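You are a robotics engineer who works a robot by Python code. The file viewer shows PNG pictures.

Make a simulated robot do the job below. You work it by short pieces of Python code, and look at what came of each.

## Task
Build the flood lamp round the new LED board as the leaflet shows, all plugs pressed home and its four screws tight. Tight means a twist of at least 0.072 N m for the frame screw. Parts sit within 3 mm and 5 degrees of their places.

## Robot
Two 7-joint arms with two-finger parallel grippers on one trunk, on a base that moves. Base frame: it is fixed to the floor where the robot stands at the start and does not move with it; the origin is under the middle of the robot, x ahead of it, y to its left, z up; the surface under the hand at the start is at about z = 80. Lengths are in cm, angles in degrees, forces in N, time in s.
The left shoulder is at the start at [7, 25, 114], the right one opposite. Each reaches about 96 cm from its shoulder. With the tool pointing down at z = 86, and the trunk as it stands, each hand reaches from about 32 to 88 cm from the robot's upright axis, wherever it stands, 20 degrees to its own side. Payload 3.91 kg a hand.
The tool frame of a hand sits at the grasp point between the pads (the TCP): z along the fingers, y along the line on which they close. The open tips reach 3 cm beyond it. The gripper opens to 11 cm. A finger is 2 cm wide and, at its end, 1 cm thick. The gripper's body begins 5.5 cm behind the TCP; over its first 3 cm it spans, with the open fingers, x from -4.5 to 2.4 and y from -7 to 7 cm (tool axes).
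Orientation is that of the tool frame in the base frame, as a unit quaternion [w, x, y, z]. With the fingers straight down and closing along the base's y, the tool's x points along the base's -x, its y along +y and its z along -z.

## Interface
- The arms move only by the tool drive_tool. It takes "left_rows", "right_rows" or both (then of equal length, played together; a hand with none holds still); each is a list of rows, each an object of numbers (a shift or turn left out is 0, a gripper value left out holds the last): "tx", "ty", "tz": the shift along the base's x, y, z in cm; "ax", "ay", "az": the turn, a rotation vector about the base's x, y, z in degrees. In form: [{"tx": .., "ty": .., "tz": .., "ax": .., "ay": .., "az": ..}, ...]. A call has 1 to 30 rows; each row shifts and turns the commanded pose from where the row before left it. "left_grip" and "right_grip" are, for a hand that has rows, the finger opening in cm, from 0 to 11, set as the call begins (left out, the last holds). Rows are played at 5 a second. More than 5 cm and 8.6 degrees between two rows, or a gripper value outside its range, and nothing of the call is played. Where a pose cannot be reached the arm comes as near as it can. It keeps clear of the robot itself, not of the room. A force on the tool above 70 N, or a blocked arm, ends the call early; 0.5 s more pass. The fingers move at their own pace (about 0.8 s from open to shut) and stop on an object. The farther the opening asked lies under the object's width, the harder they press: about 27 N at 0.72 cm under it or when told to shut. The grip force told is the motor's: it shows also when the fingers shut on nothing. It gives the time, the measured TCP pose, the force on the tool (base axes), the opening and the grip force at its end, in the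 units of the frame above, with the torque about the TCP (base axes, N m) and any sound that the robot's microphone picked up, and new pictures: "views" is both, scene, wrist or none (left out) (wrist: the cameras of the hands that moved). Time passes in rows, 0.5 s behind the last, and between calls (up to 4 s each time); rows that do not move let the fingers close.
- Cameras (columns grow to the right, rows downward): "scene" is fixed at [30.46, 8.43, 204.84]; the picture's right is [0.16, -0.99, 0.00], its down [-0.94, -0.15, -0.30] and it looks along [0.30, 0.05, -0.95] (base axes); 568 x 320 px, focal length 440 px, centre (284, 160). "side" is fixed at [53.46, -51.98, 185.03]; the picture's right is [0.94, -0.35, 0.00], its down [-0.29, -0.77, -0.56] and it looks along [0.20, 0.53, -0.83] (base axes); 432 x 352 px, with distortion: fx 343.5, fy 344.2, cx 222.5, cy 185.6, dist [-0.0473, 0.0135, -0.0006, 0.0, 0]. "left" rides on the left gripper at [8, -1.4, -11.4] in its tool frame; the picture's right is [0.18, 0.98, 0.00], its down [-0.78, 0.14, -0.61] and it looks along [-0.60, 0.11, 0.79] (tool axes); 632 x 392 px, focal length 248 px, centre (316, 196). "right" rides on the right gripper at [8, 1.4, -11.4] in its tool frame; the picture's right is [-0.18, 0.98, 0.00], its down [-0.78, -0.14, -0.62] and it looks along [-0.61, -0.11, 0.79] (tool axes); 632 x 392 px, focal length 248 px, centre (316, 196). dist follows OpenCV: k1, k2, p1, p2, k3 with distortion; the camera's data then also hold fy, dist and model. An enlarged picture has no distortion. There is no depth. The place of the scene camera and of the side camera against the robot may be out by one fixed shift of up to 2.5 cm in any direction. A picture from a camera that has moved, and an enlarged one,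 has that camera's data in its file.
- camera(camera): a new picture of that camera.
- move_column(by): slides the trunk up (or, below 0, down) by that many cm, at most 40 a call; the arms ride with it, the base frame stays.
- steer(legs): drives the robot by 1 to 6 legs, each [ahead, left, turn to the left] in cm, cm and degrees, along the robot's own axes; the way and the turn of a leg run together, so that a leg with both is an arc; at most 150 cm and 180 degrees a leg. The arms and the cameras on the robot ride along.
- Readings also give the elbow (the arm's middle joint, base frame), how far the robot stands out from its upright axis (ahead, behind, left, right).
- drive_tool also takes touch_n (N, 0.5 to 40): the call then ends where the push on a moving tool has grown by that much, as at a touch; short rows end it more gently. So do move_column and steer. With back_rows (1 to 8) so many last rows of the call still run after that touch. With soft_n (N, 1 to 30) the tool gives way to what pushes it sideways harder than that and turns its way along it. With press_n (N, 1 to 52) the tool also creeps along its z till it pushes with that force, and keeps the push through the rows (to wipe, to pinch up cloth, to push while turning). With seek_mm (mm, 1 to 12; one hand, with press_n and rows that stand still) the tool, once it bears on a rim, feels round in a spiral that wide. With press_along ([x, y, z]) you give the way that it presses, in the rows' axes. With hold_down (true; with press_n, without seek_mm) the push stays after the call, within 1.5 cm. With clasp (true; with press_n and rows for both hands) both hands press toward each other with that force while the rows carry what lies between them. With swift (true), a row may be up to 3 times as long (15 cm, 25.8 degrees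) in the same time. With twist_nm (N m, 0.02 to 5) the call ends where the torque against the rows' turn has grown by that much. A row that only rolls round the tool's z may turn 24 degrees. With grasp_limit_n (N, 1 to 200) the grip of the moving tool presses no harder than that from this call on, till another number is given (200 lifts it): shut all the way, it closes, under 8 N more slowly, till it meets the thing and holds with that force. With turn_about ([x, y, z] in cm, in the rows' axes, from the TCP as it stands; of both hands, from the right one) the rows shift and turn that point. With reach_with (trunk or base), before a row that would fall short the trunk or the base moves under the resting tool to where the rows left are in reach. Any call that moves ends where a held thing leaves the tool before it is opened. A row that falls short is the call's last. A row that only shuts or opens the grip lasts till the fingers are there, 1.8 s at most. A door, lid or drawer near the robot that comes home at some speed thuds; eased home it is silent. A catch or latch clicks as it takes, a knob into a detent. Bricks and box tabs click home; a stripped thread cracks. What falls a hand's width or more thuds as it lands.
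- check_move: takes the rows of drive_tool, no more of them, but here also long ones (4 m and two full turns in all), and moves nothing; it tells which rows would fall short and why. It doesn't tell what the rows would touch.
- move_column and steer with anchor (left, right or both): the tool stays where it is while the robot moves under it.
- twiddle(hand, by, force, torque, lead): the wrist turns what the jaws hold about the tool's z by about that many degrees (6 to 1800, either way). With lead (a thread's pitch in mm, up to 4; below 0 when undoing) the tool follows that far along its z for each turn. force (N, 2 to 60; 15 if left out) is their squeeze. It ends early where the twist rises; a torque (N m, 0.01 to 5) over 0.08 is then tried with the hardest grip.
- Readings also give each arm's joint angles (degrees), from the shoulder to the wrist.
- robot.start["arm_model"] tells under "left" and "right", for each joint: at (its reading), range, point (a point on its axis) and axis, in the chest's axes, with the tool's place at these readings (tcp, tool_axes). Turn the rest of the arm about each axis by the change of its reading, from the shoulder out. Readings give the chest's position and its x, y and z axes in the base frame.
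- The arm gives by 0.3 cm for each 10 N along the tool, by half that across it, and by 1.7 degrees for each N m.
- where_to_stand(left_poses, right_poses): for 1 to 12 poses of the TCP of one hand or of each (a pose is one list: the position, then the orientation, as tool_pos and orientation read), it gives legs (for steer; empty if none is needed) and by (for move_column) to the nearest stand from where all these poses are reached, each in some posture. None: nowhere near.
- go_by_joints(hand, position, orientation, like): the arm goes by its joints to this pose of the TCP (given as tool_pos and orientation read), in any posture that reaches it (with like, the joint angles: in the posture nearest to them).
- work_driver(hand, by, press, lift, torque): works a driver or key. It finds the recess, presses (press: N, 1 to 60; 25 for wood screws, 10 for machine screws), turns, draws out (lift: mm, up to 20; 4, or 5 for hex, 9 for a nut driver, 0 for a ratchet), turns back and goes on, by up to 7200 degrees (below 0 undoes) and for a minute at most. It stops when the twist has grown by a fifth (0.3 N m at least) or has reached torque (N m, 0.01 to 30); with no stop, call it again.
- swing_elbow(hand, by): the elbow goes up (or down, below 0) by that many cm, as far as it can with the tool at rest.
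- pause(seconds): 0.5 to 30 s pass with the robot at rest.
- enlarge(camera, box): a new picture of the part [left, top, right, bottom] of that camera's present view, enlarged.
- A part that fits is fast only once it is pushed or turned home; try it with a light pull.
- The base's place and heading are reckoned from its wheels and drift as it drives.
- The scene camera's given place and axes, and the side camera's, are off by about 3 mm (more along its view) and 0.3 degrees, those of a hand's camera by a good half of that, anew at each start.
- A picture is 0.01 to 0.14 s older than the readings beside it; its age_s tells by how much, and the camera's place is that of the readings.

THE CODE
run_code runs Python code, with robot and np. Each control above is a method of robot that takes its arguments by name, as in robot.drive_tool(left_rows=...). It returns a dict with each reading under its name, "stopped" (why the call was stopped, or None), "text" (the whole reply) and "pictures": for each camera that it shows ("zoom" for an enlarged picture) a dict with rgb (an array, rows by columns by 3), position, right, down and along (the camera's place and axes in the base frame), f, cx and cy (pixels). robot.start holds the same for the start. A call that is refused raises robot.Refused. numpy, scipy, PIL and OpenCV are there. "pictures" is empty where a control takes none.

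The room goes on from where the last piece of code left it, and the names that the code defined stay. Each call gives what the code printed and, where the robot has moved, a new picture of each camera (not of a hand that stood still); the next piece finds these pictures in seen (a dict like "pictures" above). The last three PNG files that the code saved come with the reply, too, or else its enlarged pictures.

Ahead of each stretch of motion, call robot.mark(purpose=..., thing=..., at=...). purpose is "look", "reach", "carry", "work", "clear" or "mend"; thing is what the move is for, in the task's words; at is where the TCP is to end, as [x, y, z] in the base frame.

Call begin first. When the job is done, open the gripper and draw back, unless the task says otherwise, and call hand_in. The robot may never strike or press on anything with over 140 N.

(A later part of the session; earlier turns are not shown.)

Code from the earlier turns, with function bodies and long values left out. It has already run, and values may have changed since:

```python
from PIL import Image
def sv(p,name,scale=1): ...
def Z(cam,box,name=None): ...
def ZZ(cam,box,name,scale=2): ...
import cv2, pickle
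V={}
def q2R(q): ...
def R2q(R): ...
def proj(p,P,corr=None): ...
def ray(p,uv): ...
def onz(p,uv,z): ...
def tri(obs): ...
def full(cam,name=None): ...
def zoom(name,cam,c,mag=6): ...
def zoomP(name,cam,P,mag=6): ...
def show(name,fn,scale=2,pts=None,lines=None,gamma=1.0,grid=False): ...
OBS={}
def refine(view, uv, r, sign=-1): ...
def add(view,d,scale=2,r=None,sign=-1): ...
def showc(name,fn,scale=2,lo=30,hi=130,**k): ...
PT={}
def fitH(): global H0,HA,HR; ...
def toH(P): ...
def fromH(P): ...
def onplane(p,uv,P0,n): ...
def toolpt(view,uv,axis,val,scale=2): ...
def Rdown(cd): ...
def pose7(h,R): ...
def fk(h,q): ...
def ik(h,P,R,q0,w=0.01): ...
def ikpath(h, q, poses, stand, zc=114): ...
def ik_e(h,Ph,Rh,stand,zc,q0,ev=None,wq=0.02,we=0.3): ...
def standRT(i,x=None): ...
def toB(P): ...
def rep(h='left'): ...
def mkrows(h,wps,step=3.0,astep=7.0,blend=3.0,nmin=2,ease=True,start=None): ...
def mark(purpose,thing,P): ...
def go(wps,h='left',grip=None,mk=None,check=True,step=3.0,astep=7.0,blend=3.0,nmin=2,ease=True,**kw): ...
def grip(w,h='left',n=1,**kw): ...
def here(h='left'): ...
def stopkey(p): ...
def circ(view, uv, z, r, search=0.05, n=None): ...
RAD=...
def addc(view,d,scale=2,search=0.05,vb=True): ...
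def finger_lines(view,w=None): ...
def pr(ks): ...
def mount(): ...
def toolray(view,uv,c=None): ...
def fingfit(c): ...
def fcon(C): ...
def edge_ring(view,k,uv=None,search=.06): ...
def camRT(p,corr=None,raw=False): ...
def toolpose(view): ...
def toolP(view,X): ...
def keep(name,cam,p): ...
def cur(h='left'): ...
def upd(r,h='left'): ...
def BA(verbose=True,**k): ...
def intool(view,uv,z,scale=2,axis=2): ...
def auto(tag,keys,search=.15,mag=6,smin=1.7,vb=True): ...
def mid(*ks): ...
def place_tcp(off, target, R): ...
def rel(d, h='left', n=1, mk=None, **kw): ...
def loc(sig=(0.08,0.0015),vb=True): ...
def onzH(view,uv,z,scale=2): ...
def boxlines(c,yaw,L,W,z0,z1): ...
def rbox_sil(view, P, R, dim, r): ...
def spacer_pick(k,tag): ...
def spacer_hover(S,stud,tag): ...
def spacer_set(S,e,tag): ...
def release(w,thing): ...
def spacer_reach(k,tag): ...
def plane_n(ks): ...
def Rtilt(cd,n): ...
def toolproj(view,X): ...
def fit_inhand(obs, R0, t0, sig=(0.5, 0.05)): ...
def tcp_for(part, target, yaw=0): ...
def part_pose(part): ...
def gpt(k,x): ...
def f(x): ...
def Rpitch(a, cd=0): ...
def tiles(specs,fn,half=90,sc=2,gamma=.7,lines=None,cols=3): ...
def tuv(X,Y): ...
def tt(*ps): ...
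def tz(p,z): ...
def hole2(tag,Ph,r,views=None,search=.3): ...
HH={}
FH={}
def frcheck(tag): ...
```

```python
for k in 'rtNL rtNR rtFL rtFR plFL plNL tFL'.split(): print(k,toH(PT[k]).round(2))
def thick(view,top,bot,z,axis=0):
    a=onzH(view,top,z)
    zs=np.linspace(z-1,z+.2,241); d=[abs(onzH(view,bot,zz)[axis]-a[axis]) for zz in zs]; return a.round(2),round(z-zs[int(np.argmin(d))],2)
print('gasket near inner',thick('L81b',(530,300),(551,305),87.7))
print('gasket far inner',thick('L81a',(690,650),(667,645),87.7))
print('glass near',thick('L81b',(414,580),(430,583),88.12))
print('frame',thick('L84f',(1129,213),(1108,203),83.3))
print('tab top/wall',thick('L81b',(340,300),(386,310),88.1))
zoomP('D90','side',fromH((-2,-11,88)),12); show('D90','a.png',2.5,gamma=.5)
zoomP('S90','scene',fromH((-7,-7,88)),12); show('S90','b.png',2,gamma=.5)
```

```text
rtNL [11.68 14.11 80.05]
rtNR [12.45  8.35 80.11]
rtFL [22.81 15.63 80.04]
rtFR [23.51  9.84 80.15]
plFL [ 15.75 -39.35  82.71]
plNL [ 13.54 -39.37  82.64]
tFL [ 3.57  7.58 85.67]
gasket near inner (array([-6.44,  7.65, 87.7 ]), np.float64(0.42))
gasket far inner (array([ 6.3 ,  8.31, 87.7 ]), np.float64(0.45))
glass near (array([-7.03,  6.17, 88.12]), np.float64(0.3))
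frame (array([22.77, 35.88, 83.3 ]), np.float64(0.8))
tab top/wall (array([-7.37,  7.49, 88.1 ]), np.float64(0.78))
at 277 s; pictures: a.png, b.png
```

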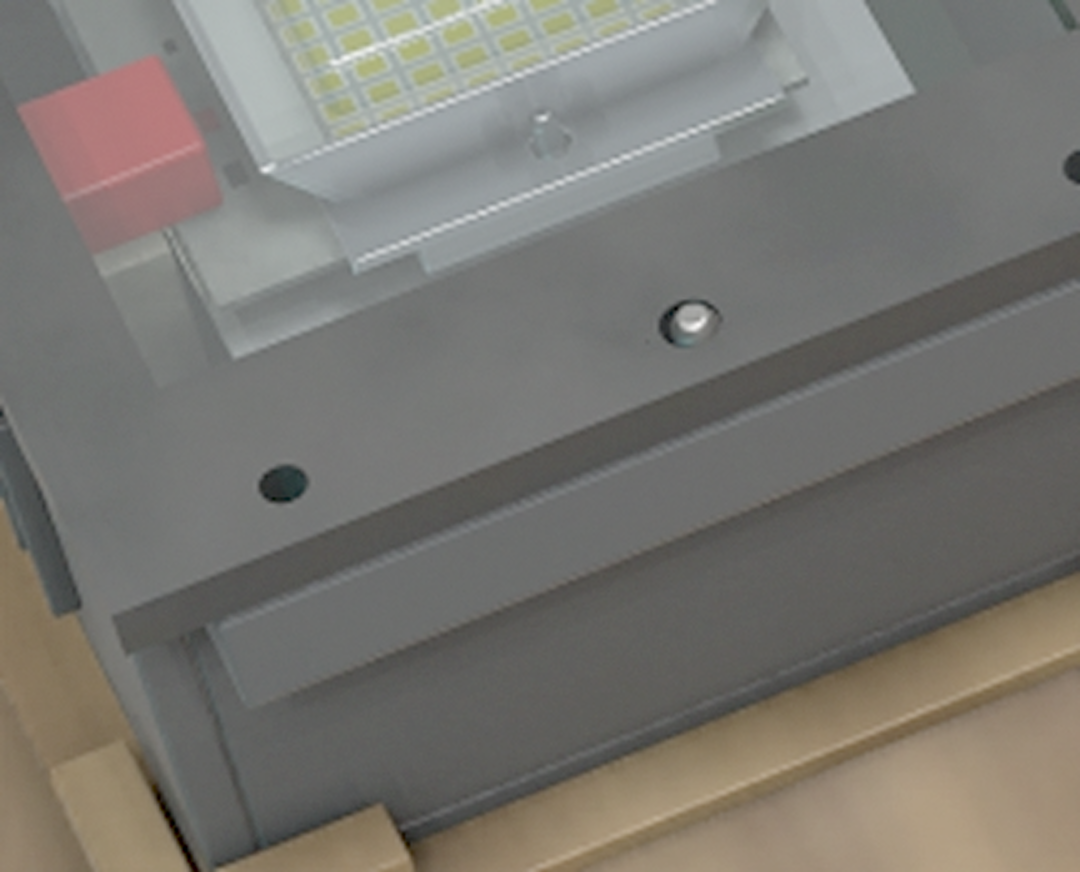

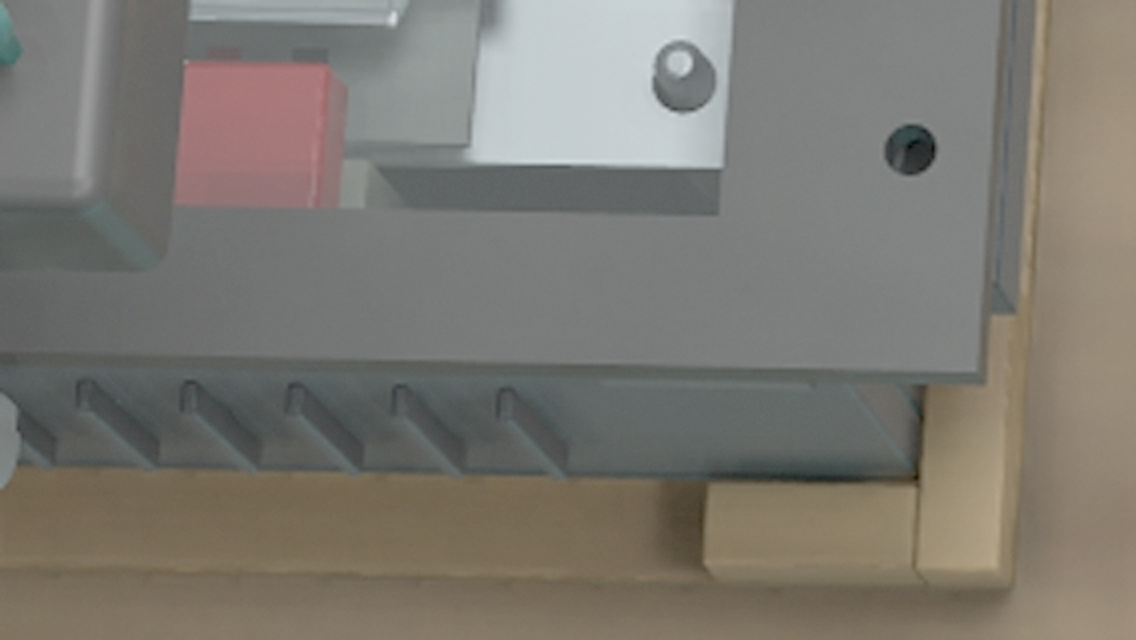

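```python
nm='f90MR_scene'
u,rr,s=circ(nm,proj(V[nm],fromH((0.09,-10.93,89))),89.0,.15,.08); print('pin',toH(onz(V[nm],u,89.0)).round(3),round(rr,2),round(s,1))
for nm in ('S73','S81NR','S90'):
    u,rr,s=circ(nm,proj(V[nm],PT['tNR']+HR@[.1,0,0]),85.66,.14,.1); print(nm,'tNR',toH(onz(V[nm],u,85.66)).round(3),round(rr,2),round(s,1))
print([k for k in OBS['sc2']],[k for k in OBS['sc1']])
for k in ('sc1','sc2','sc3','sc4'): print(k,toH(PT[k]).round(2),RAD.get(k))
zoomP('D90s','side',PT['sc2'],16); show('D90s','a.png',2.5,gamma=.7)
im=V['L70f']['rgb'][15:145,470:600]; Image.fromarray(cv2.resize(im,None,fx=7,fy=7,interpolation=cv2.INTER_CUBIC)).save('b.png')
```

```text
pin [  0.093 -10.903  89.   ] 0.17 3.8
S73 tNR [-3.528 -7.663 85.66 ] 0.14 3.0
S81NR tNR [-3.506 -7.632 85.66 ] 0.15 2.5
S90 tNR [-3.505 -7.642 85.66 ] 0.15 2.3
['kS', 'kD', 'L2b', 'L3b', 'L4b', 'L5b', 'L15_1', 'L34_1', 'L35_1', 'L38_0', 'L39_0', 'L55_0', 'L56_0', 'L57_1', 'L65_0'] ['kS', 'kD', 'L3b', 'L5b', 'L16_0', 'L21_0', 'L30_4', 'L31_0', 'L34_0', 'L35_0', 'L57_0']
sc1 [ 18.98 -23.93  82.62] 0.325
sc2 [ 18.98 -28.95  82.62] 0.325
sc3 [ 18.96 -33.92  82.64] 0.325
sc4 [ 18.97 -38.92  82.65] 0.325
at 277 s; pictures: a.png, b.png
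```

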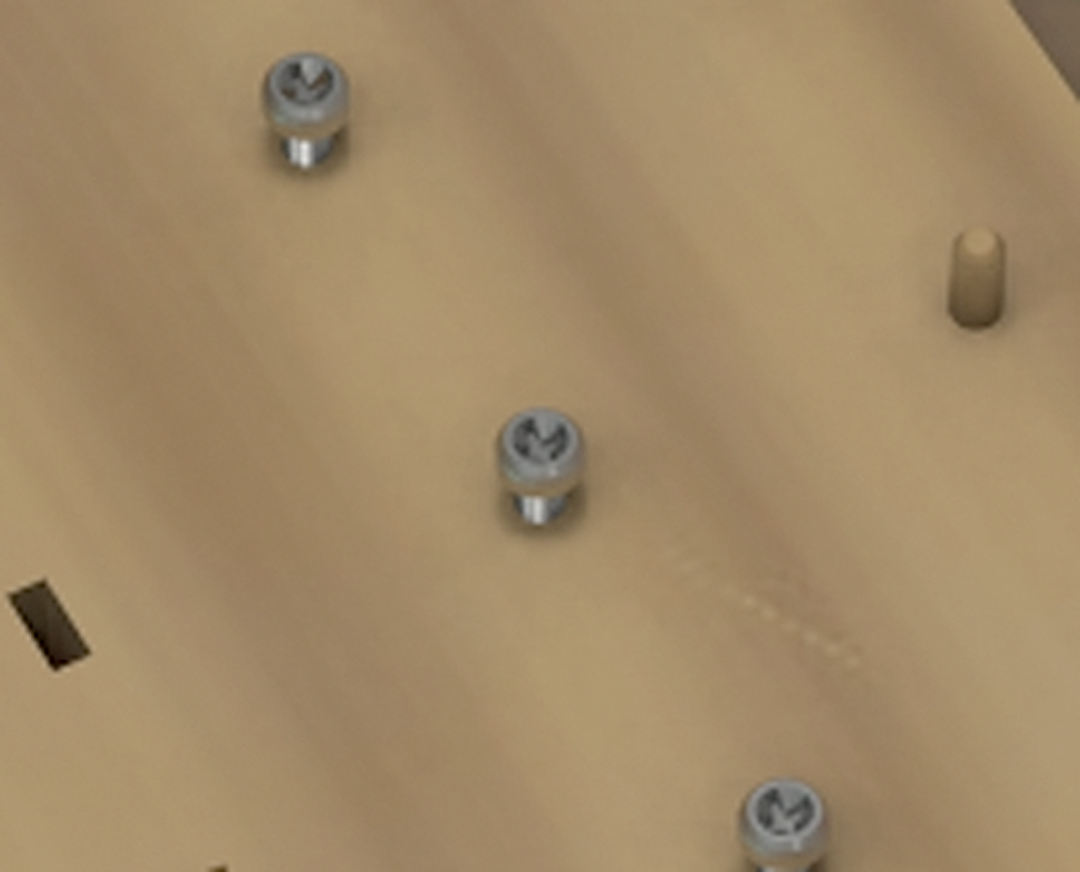

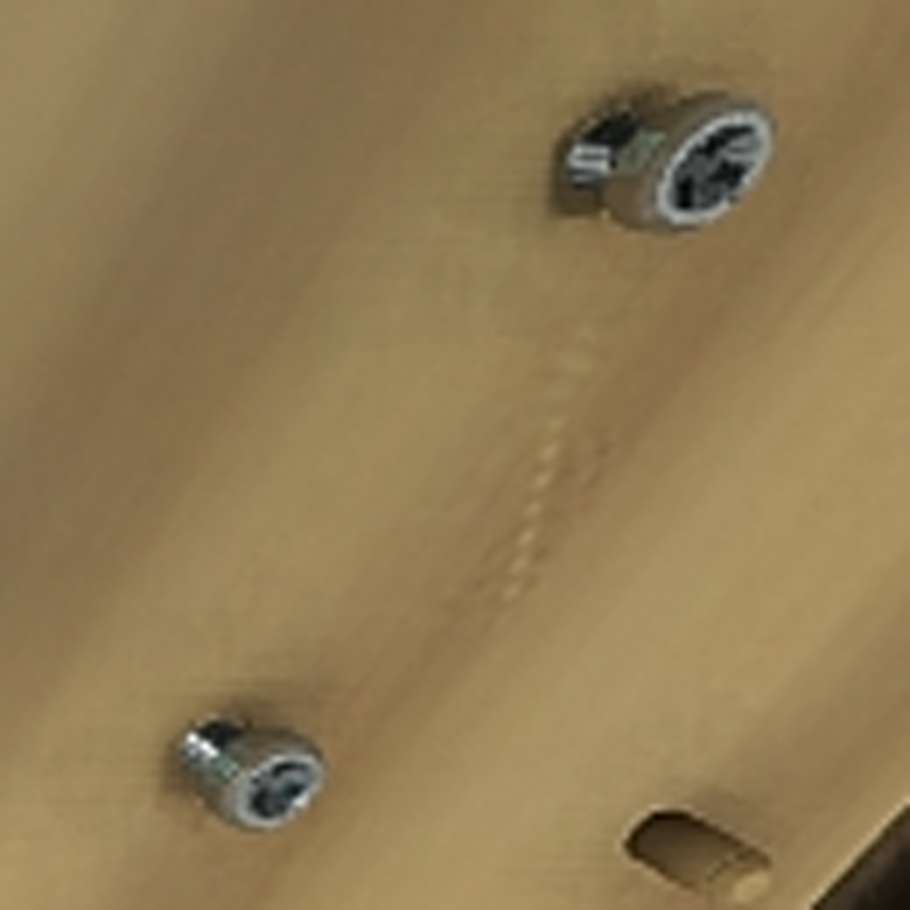

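```python
mark('work','frame',cur()[0]); grip(0)
r=rel([(0.05,-0.07,0)],n=2,mk=('work','frame'))
frcheck('f91')
```

```text
extra: {'left_mean force': [-0.36, -0.01, 0.05], 'right_mean force': [-0.19, -0.05, 0.08]}
t=277.5 left H [-6.958 -0.033 91.243] cd 89.96 lean(u,v) [0.21 0.26] w 1.66 gf 26.7 F [-0.7 -0.3  0.3] M [ 0.   -0.05  0.  ] 
   q [63.3, 73.6, -66.1, 121.4, 82.4, -92.2, -36.1] elbow [-31.  29. 109.] stopped: None
t=278.2 left H [-6.78  -0.204 91.238] cd 90.08 lean(u,v) [0.18 0.26] w 1.66 gf 26.7 F [-0.7  0.6  0.2] M [-0.14  0.03 -0.03] 
   q [63.4, 73.3, -66.1, 121.3, 82.3, -92.4, -35.9] elbow [-31.  29. 109.] stopped: None
    scene r0.28 s2.7    side r0.28 s2.5  f91NR [ -5.045 -10.957  88.783] [0.01 0.01]
    scene r0.37 s2.4    side r0.34 s1.6  f91MR [  0.166 -10.927  88.75 ] [0.008 0.008]
    scene r0.28 s2.8    side r0.28 s2.3  f91FR [  5.334 -10.928  88.796] [0.014 0.014]
    scene r0.28 s2.3    side r0.29 s2.0  f91FL [ 5.298 10.851 88.804] [0.006 0.006]
NR [ 0.046 -0.062  0.83 ]
FR [ 0.035 -0.047  0.853]
FL [ 0.019 -0.044  0.856]
at 278 s; pictures: scene, left, side, 1138_zoom.png, 1140_zoom.png, 1142_zoom.png
```

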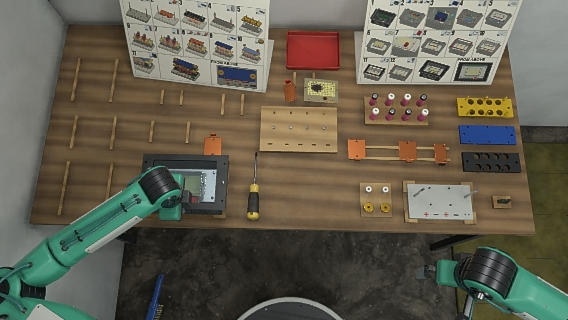

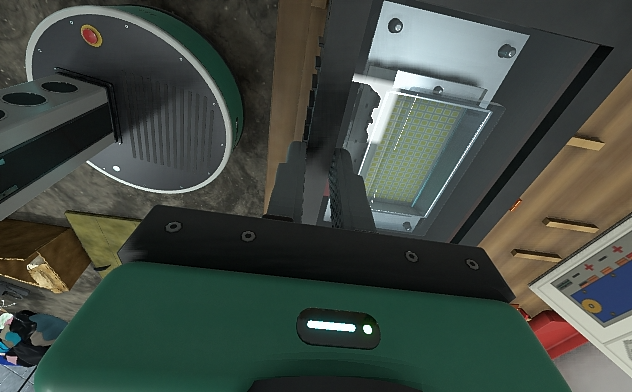

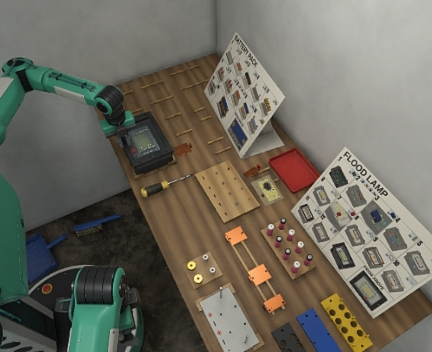

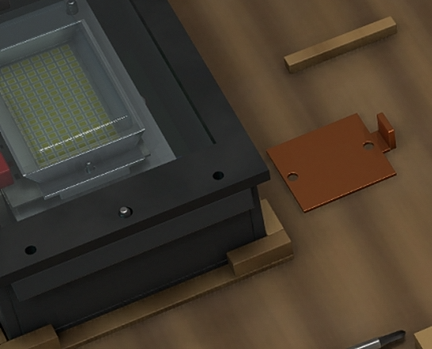

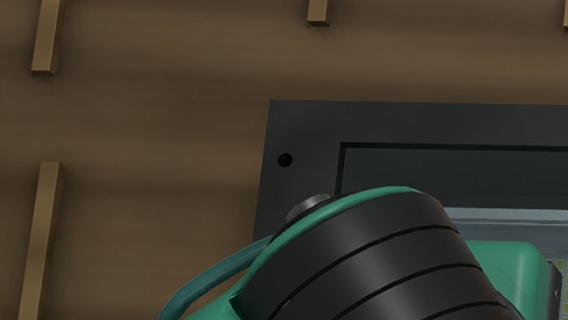

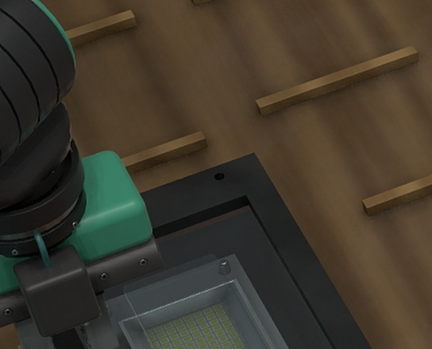

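```python
def hchk(nm):
    u,rr,s=circ(nm,proj(V[nm],fromH((0.09,-10.92,89))),89.0,.15,.08); a=toH(onz(V[nm],u,89.0)).round(3)
    u,rr,s=circ(nm,proj(V[nm],PT['tNR']+HR@[.1,0,0]),85.66,.14,.1); print('pin',a,'tNR',toH(onz(V[nm],u,85.66)).round(3))
hchk('f90MR_scene'); hchk('f91MR_scene')
r=rel([(-0.022,0.032,0)],n=1,mk=('work','frame'))
frcheck('f92'); hchk('f92MR_scene'); show('f92MR_scene','a.png',2,gamma=.5)
```

```text
pin [  0.093 -10.903  89.   ] tNR [-3.514 -7.627 85.66 ]
pin [  0.095 -10.903  89.   ] tNR [-3.514 -7.627 85.66 ]
t=278.5 left H [-6.777 -0.205 91.238] cd 89.98 lean(u,v) [0.17 0.26] w 1.66 gf 27.1 F [ 1.  -0.1  1. ] M [ 0.02 -0.01  0.01] 
   q [63.4, 73.3, -66.1, 121.3, 82.3, -92.4, -35.9] elbow [-31.  29. 109.] stopped: None
    scene r0.28 s2.8    side r0.28 s2.5  f92NR [ -5.035 -10.963  88.784] [0.01 0.01]
    scene r0.37 s2.3    side r0.35 s1.6  f92MR [  0.176 -10.939  88.762] [0.008 0.008]
    scene r0.28 s2.9    side r0.28 s2.3  f92FR [  5.344 -10.937  88.799] [0.013 0.013]
    scene r0.28 s2.3    side r0.29 s2.0  f92FL [ 5.312 10.842 88.811] [0.003 0.003]
NR [ 0.056 -0.068  0.831]
FR [ 0.045 -0.056  0.856]
FL [ 0.034 -0.053  0.863]
pin [  0.095 -10.903  89.   ] tNR [-3.513 -7.627 85.66 ]
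at 279 s; pictures: scene, side, a.png
```

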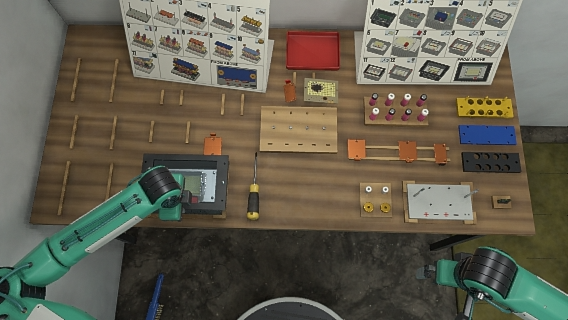

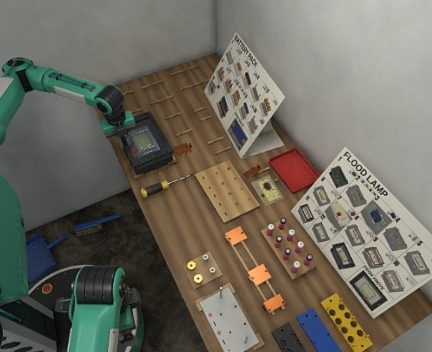

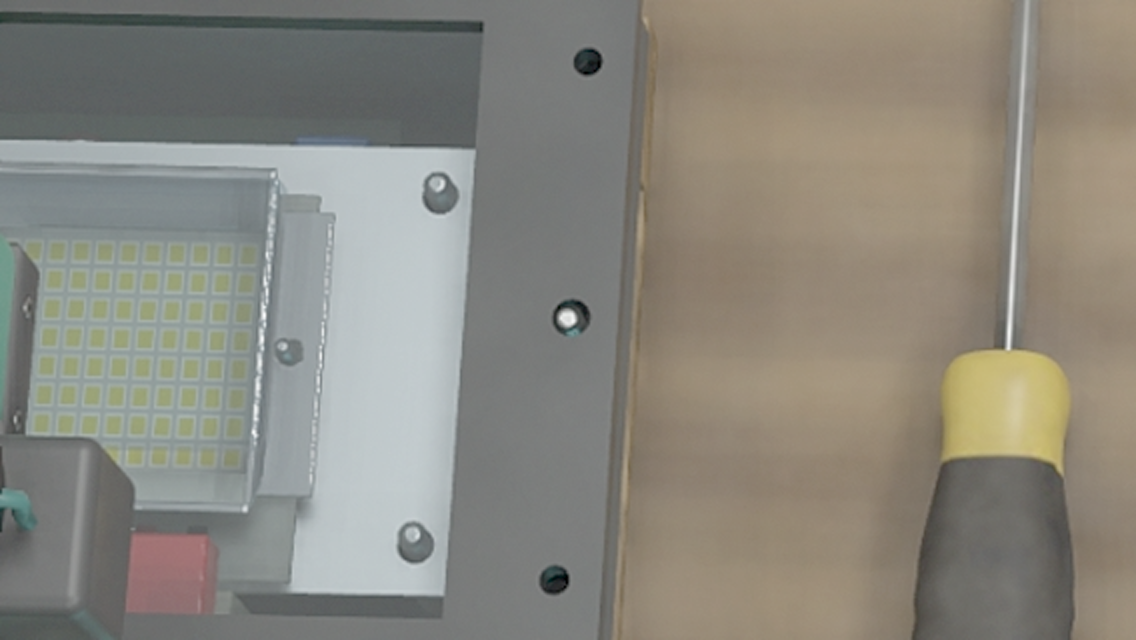

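```python
r=rel([(-0.025,0.035,0.13),(0,0,-0.13)],n=[1,2],mk=('work','frame'))
frcheck('f93'); hchk('f93MR_scene'); show('f93MR_scene','a.png',2,gamma=.5)
```

```text
t=279.2 left H [-6.987 -0.091 91.24 ] cd 89.96 lean(u,v) [0.11 0.2 ] w 1.66 gf 26.4 F [-0.3 -0.2  0. ] M [ 0.04 -0.02 -0.02] 
   q [63.3, 73.6, -66.0, 121.4, 82.5, -92.4, -36.1] elbow [-30.  28. 109.] stopped: None
    scene r0.28 s2.7    side r0.28 s2.4  f93NR [ -5.144 -10.828  88.803] [0.009 0.009]
    scene r0.37 s2.2    side r0.31 s2.0  f93MR [ -0.015 -10.847  88.923] [0.036 0.036]
    scene r0.28 s2.8    side r0.28 s2.3  f93FR [  5.228 -10.815  88.805] [0.012 0.012]
    scene r0.29 s2.3    side r0.29 s1.9  f93FL [ 5.21  10.969 88.809] [0.009 0.009]
NR [-0.053  0.066  0.851]
FR [-0.071  0.066  0.862]
FL [-0.068  0.074  0.861]
pin [  0.093 -10.903  89.   ] tNR [-3.514 -7.627 85.66 ]
at 279 s; pictures: scene, side, a.png
```

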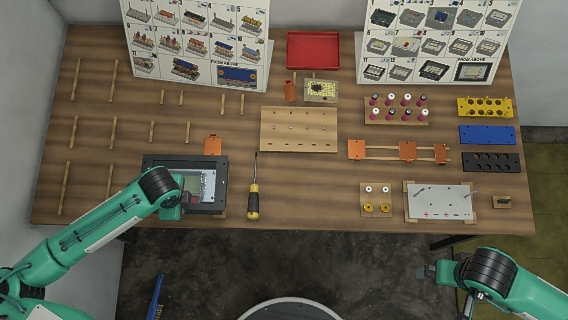

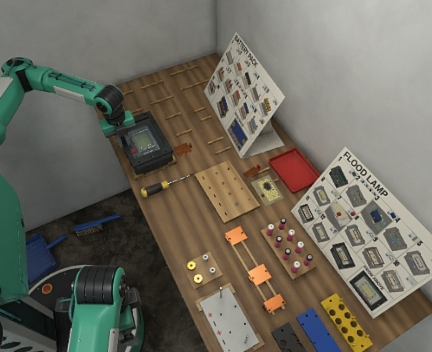

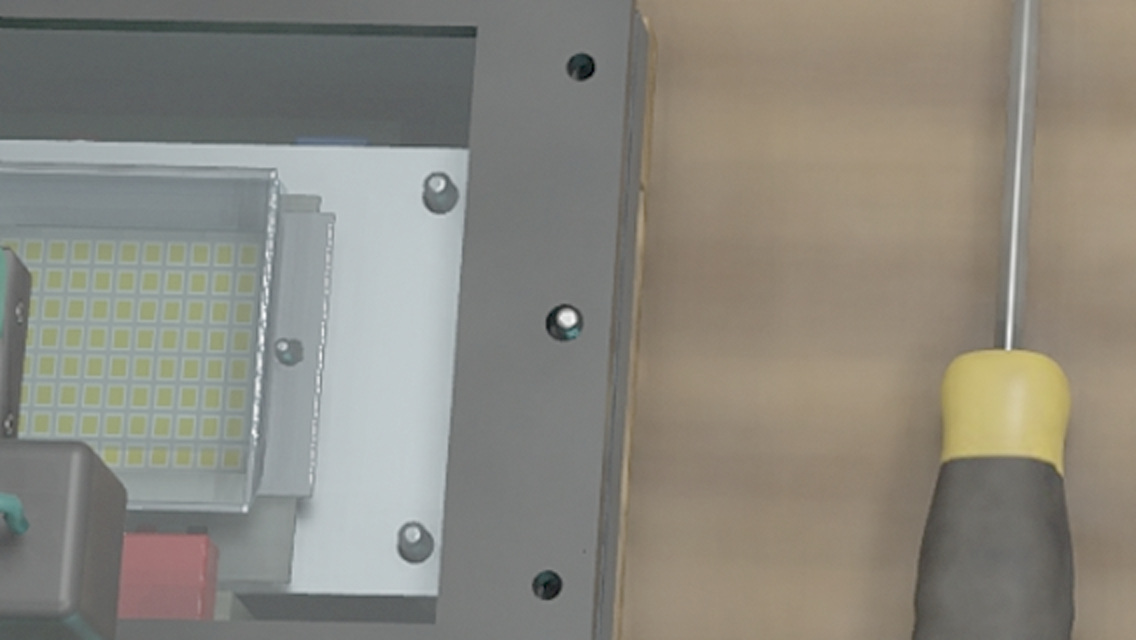

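```python
r=rel([(0.03,-0.036,0)],n=1,mk=('work','frame'))
release(2.6,'frame')
frcheck('f94'); hchk('f94MR_scene'); show('f94MR_scene','a.png',2,gamma=.5)
```

```text
t=279.6 left H [-6.897 -0.117 91.199] cd 90.02 lean(u,v) [0.17 0.25] w 1.66 gf 27.3 F [-0.3 -1.2  0.5] M [ 0.08 -0.01  0.  ] 
   q [63.3, 73.4, -66.0, 121.3, 82.4, -92.3, -36.0] elbow [-30.  29. 109.] stopped: None
  extra: {'left_mean force': [-0.07, 0.15, -0.26], 'right_mean force': [-0.04, -0.21, 0.08]}
t=280.2 left H [-6.89  -0.114 91.213] cd 89.92 lean(u,v) [0.1  0.21] w 2.57 gf 0.1 F [0.1 0.2 0.4] M [0.02 0.01 0.03] 
   q [63.3, 73.4, -66.0, 121.2, 82.4, -92.4, -36.0] elbow [-30.  29. 109.] stopped: None
    scene r0.28 s2.7    side r0.28 s2.5  f94NR [ -5.065 -10.91   88.786] [0.003 0.003]
    scene r0.37 s2.4    side r0.34 s1.6  f94MR [  0.163 -10.895  88.752] [0.016 0.016]
    scene r0.28 s2.8    side r0.28 s2.4  f94FR [  5.322 -10.897  88.801] [0.006 0.006]
    scene r0.28 s2.3    side r0.28 s1.9  f94FL [ 5.304 10.913 88.777] [0. 0.]
NR [ 0.026 -0.015  0.833]
FR [ 0.023 -0.015  0.858]
FL [0.025 0.018 0.829]
pin [  0.106 -10.905  89.   ] tNR [-3.494 -7.627 85.66 ]
at 280 s; pictures: scene, left, side, a.png
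```

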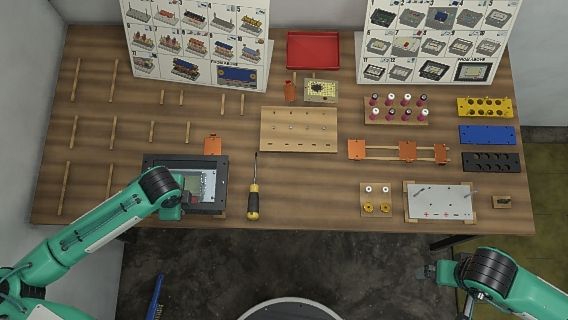

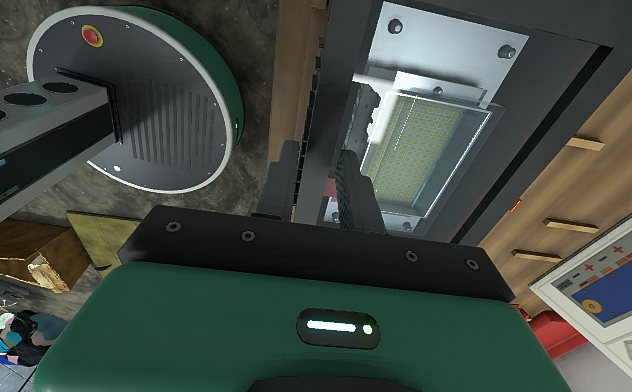

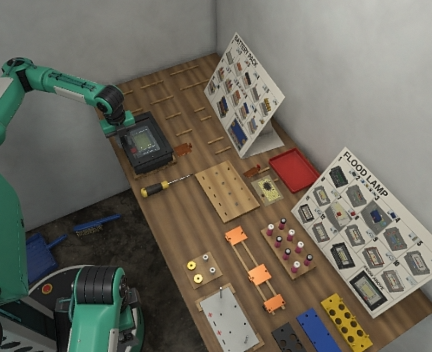

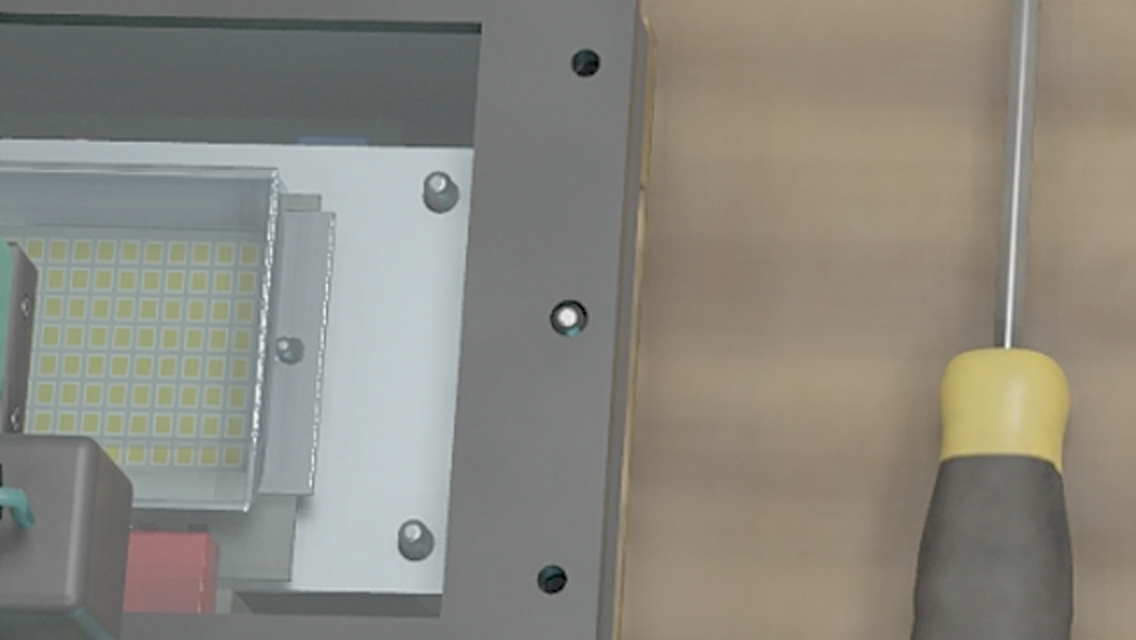

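```python
for k,p in dict(oNR=(-5.065,-10.905),oFR=(5.322,-10.895),oFL=(5.304,10.905),oNL=(-5.085,10.895)).items():
    PT[k]=fromH((*p,88.79)); RAD[k]=.285; OBS[k]={}
R90=Rdown(90)
P=here()
mark('clear','frame',fromH(P+[0,0,3]))
r=go([(P+[0,0,4],R90),((15,-20,93),R90),((18.98,-23.93,90),R90),((18.98,-23.93,87.3),R90)],grip=2.2,mk=('reach','screw'),step=3.0,blend=[2,4,1.5,1])
auto('L95','sc1 sc2 sc3 sc4',search=.3); 
full('left','L95f'); show('L95f','a.png',2,pts=[PT['sc%d'%i] for i in(1,2,3,4)])
zoom('lf12','side',(366,268),7); show('lf12','b.png',2.5)
zoom('lf12s','scene',(400,68),8); show('lf12s','c.png',2)
```

```text
t=284.4 left H [ 18.863 -23.931  87.327] cd 90.41 lean(u,v) [ 0.29 -0.19] w 2.15 gf 0.2 F [ 0.2 -0.8 -0.4] M [-0.02  0.02  0.01] 
   q [74.5, 21.5, -71.7, 60.4, 71.2, -92.9, -45.6] elbow [-10.   0. 105.] stopped: None
sc1(X) -0.07,-0.13 r0.32 s1.1; sc2(X) -0.04,-0.07 r0.33 s1.3; sc3(X) -0.12,-0.30 r0.33 s0.2; sc4(X) 0.13,-0.32 r0.33 s0.4
at 284 s; pictures: scene, left, side, a.png, b.png, c.png
```

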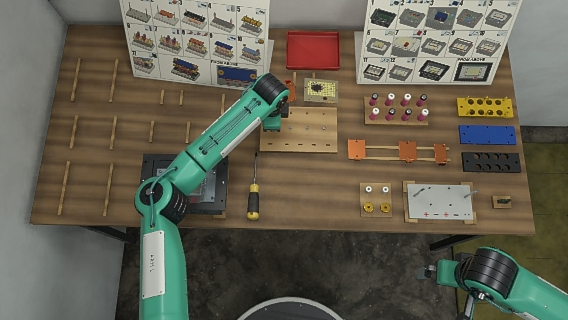

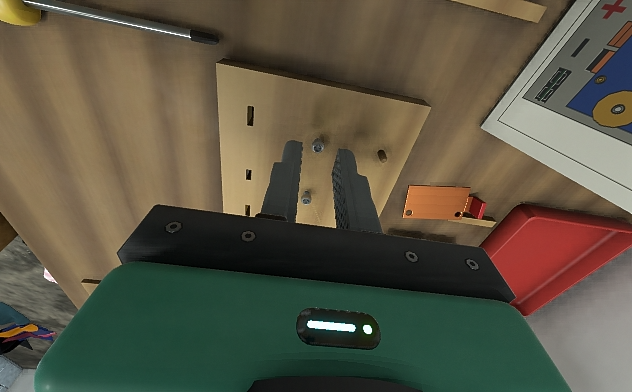

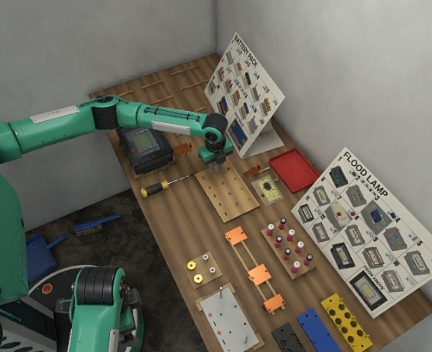

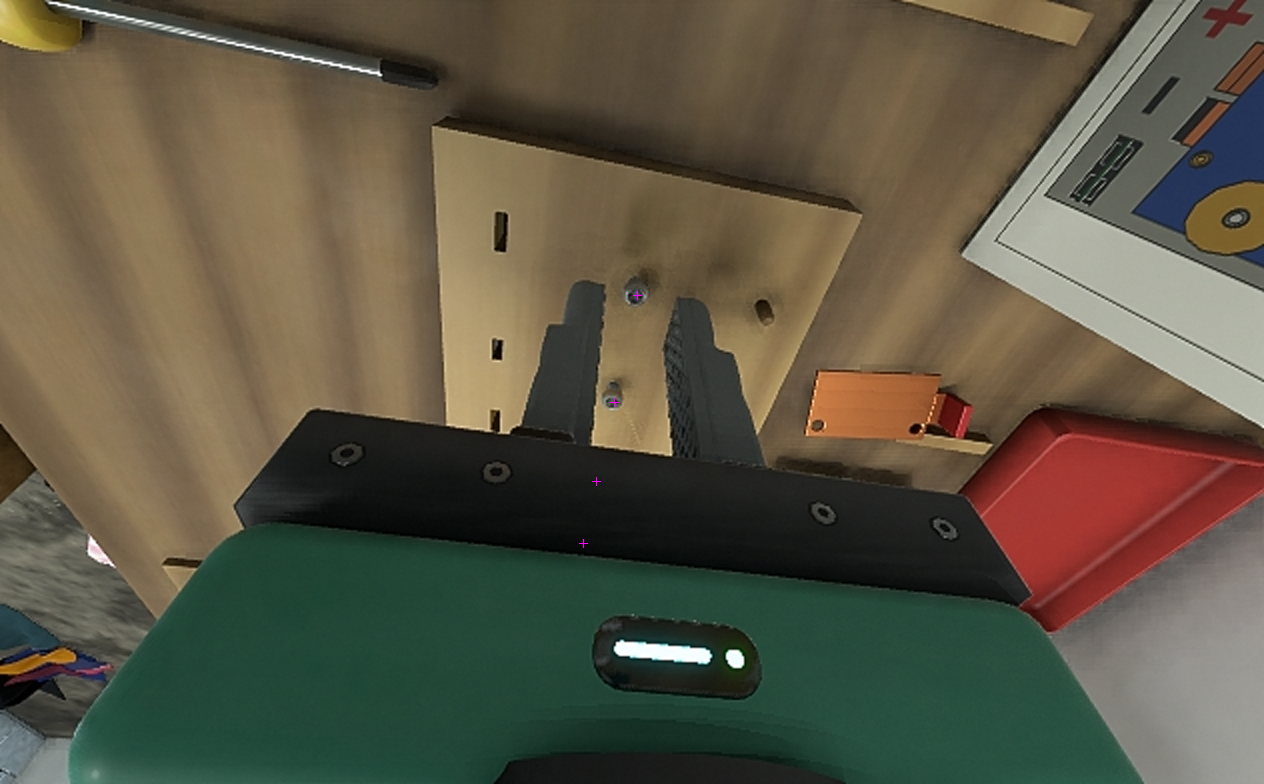

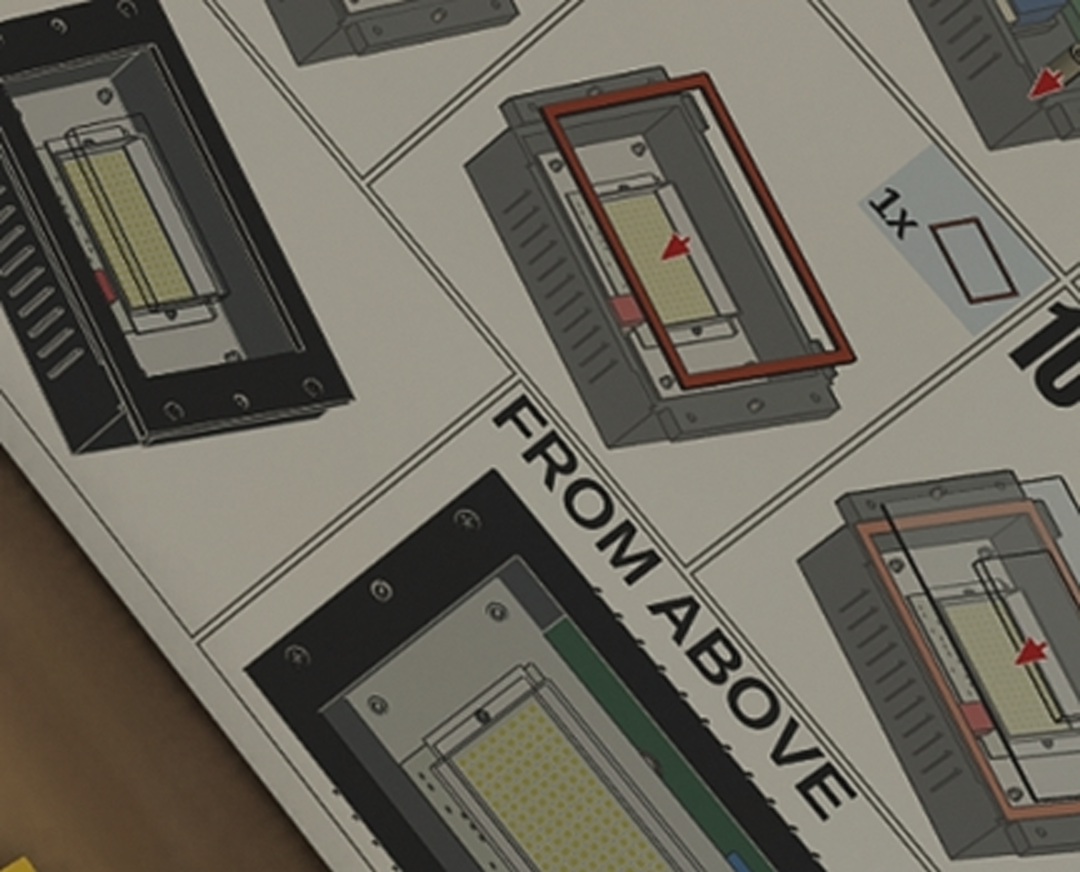

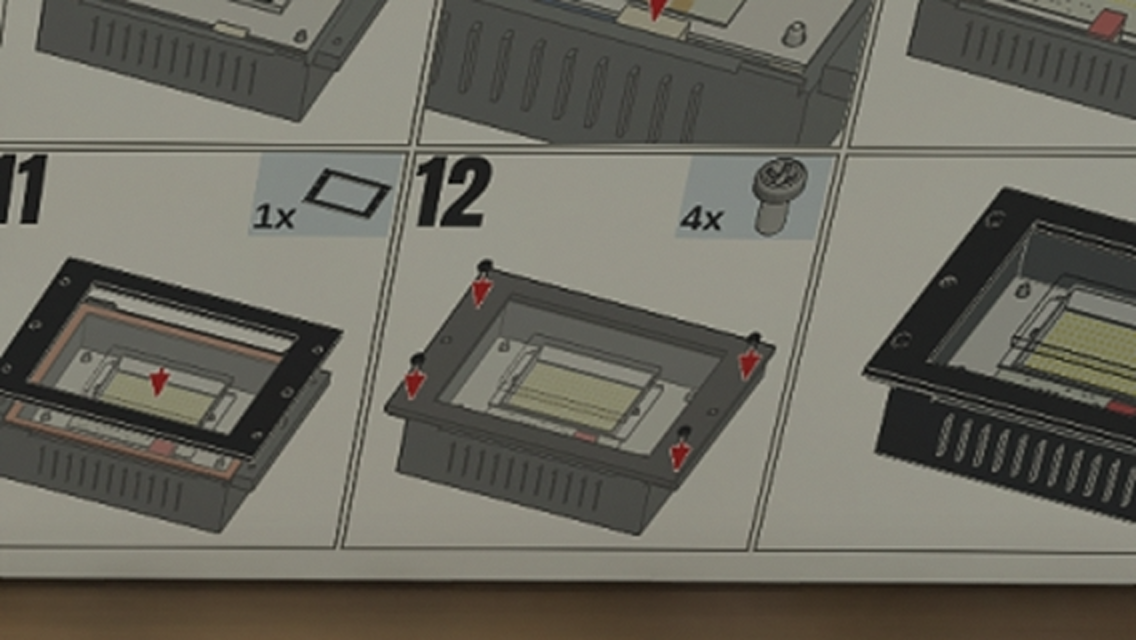

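```python
zoom('L95s','left',(317,150),10); zoom('L95t','left',(195,40),8); zoom('L95h','left',(40,30),6)
def scrL(top,r=.4,hh=.45,L=1.3,rs=.24,R=np.eye(3)):
    th=np.linspace(0,2*np.pi,25); e=np.c_[np.cos(th),np.sin(th),0*th]
    return [top+(e*r+[0,0,-z])@R.T for r,z in((.325,0),(r,hh),(rs,hh+L))]
show('L95s','a.png',2,gamma=.7,lines=scrL(PT['sc1'],L=.67)); show('L95s','b.png',2,gamma=.7); show('L95t','c.png',2,gamma=.6)
```

```text
at 284 s; pictures: a.png, b.png, c.png
```

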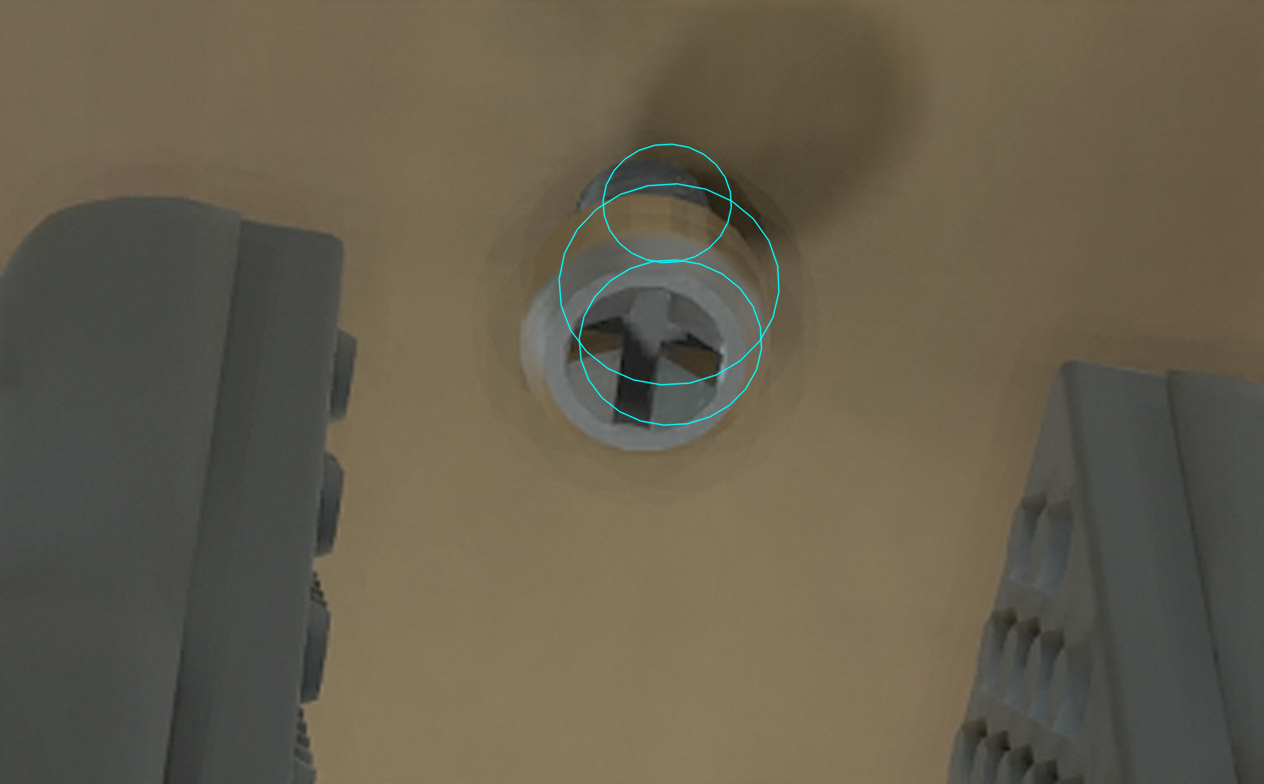

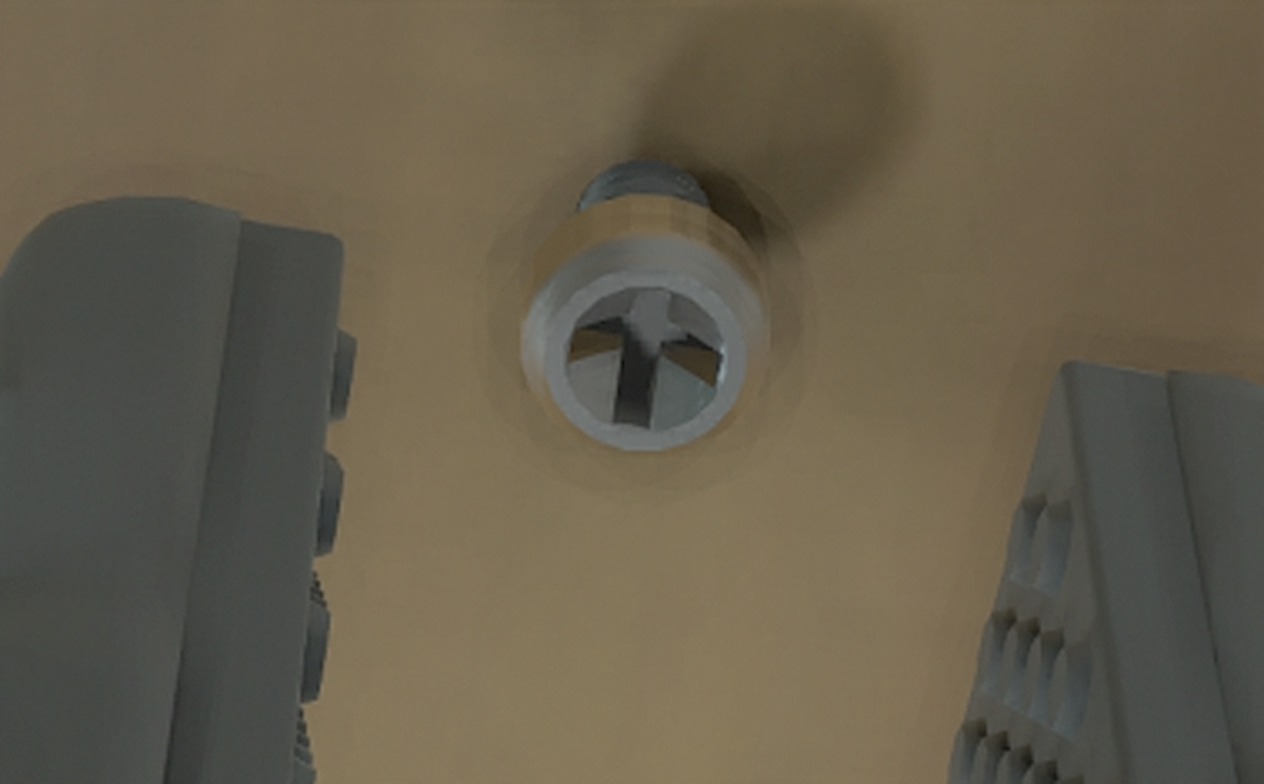

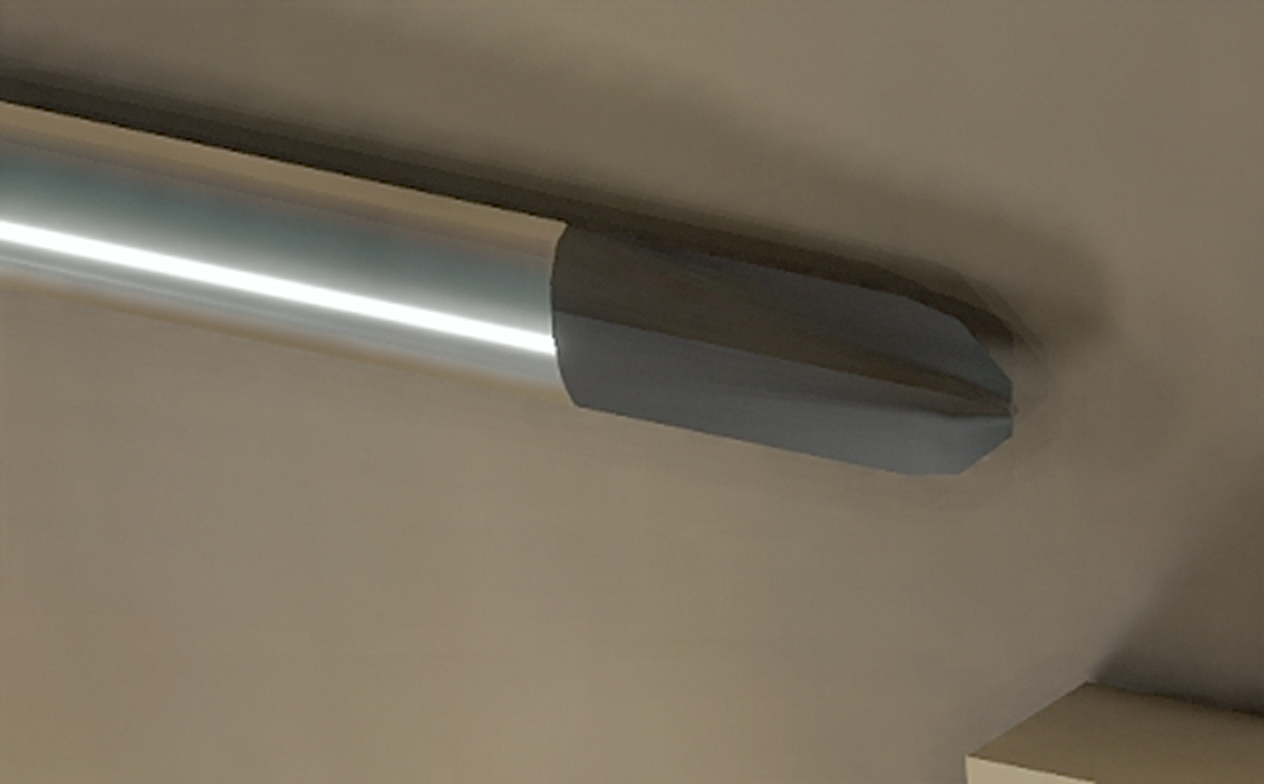

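```python
def headpos(view,guess,z=82.62,search=.2):
    u,rr,s=circ(view,proj(V[view],guess),z,.28,search); p=toH(onz(V[view],u,z)); print('head',p.round(3),'r%.2f s%.1f'%(rr,s),(u*2).round(0)); return p
hp=headpos('L95s',PT['sc1'])
r=go([((hp[0],hp[1],85.0),R90)],mk=('reach','screw'),step=.8,touch_n=4)
zoom('L96s','left',(319,163),10); hp2=headpos('L96s',fromH(hp)); print('in tool',cur()[1].T@(fromH(hp2)-cur()[0]))
show('L96s','a.png',2,gamma=.7)
```

```text
head [ 18.898 -24.003  82.62 ] r0.28 s1.2 [644. 358.]
t=285.8 left H [ 18.819 -24.117  85.026] cd 90.00 lean(u,v) [ 0.03 -0.  ] w 2.15 gf 0.0 F [-0.4 -0.9 -0.8] M [-0.01 -0.01  0.  ] 
   q [72.9, 20.8, -72.1, 58.8, 70.2, -91.1, -46.8] elbow [-10.   0. 104.] stopped: None
head [ 18.79  -24.087  82.62 ] r0.28 s1.1 [598. 407.]
in tool [ 0.03  -0.031  2.406]
at 286 s; pictures: scene, left, side, a.png
```

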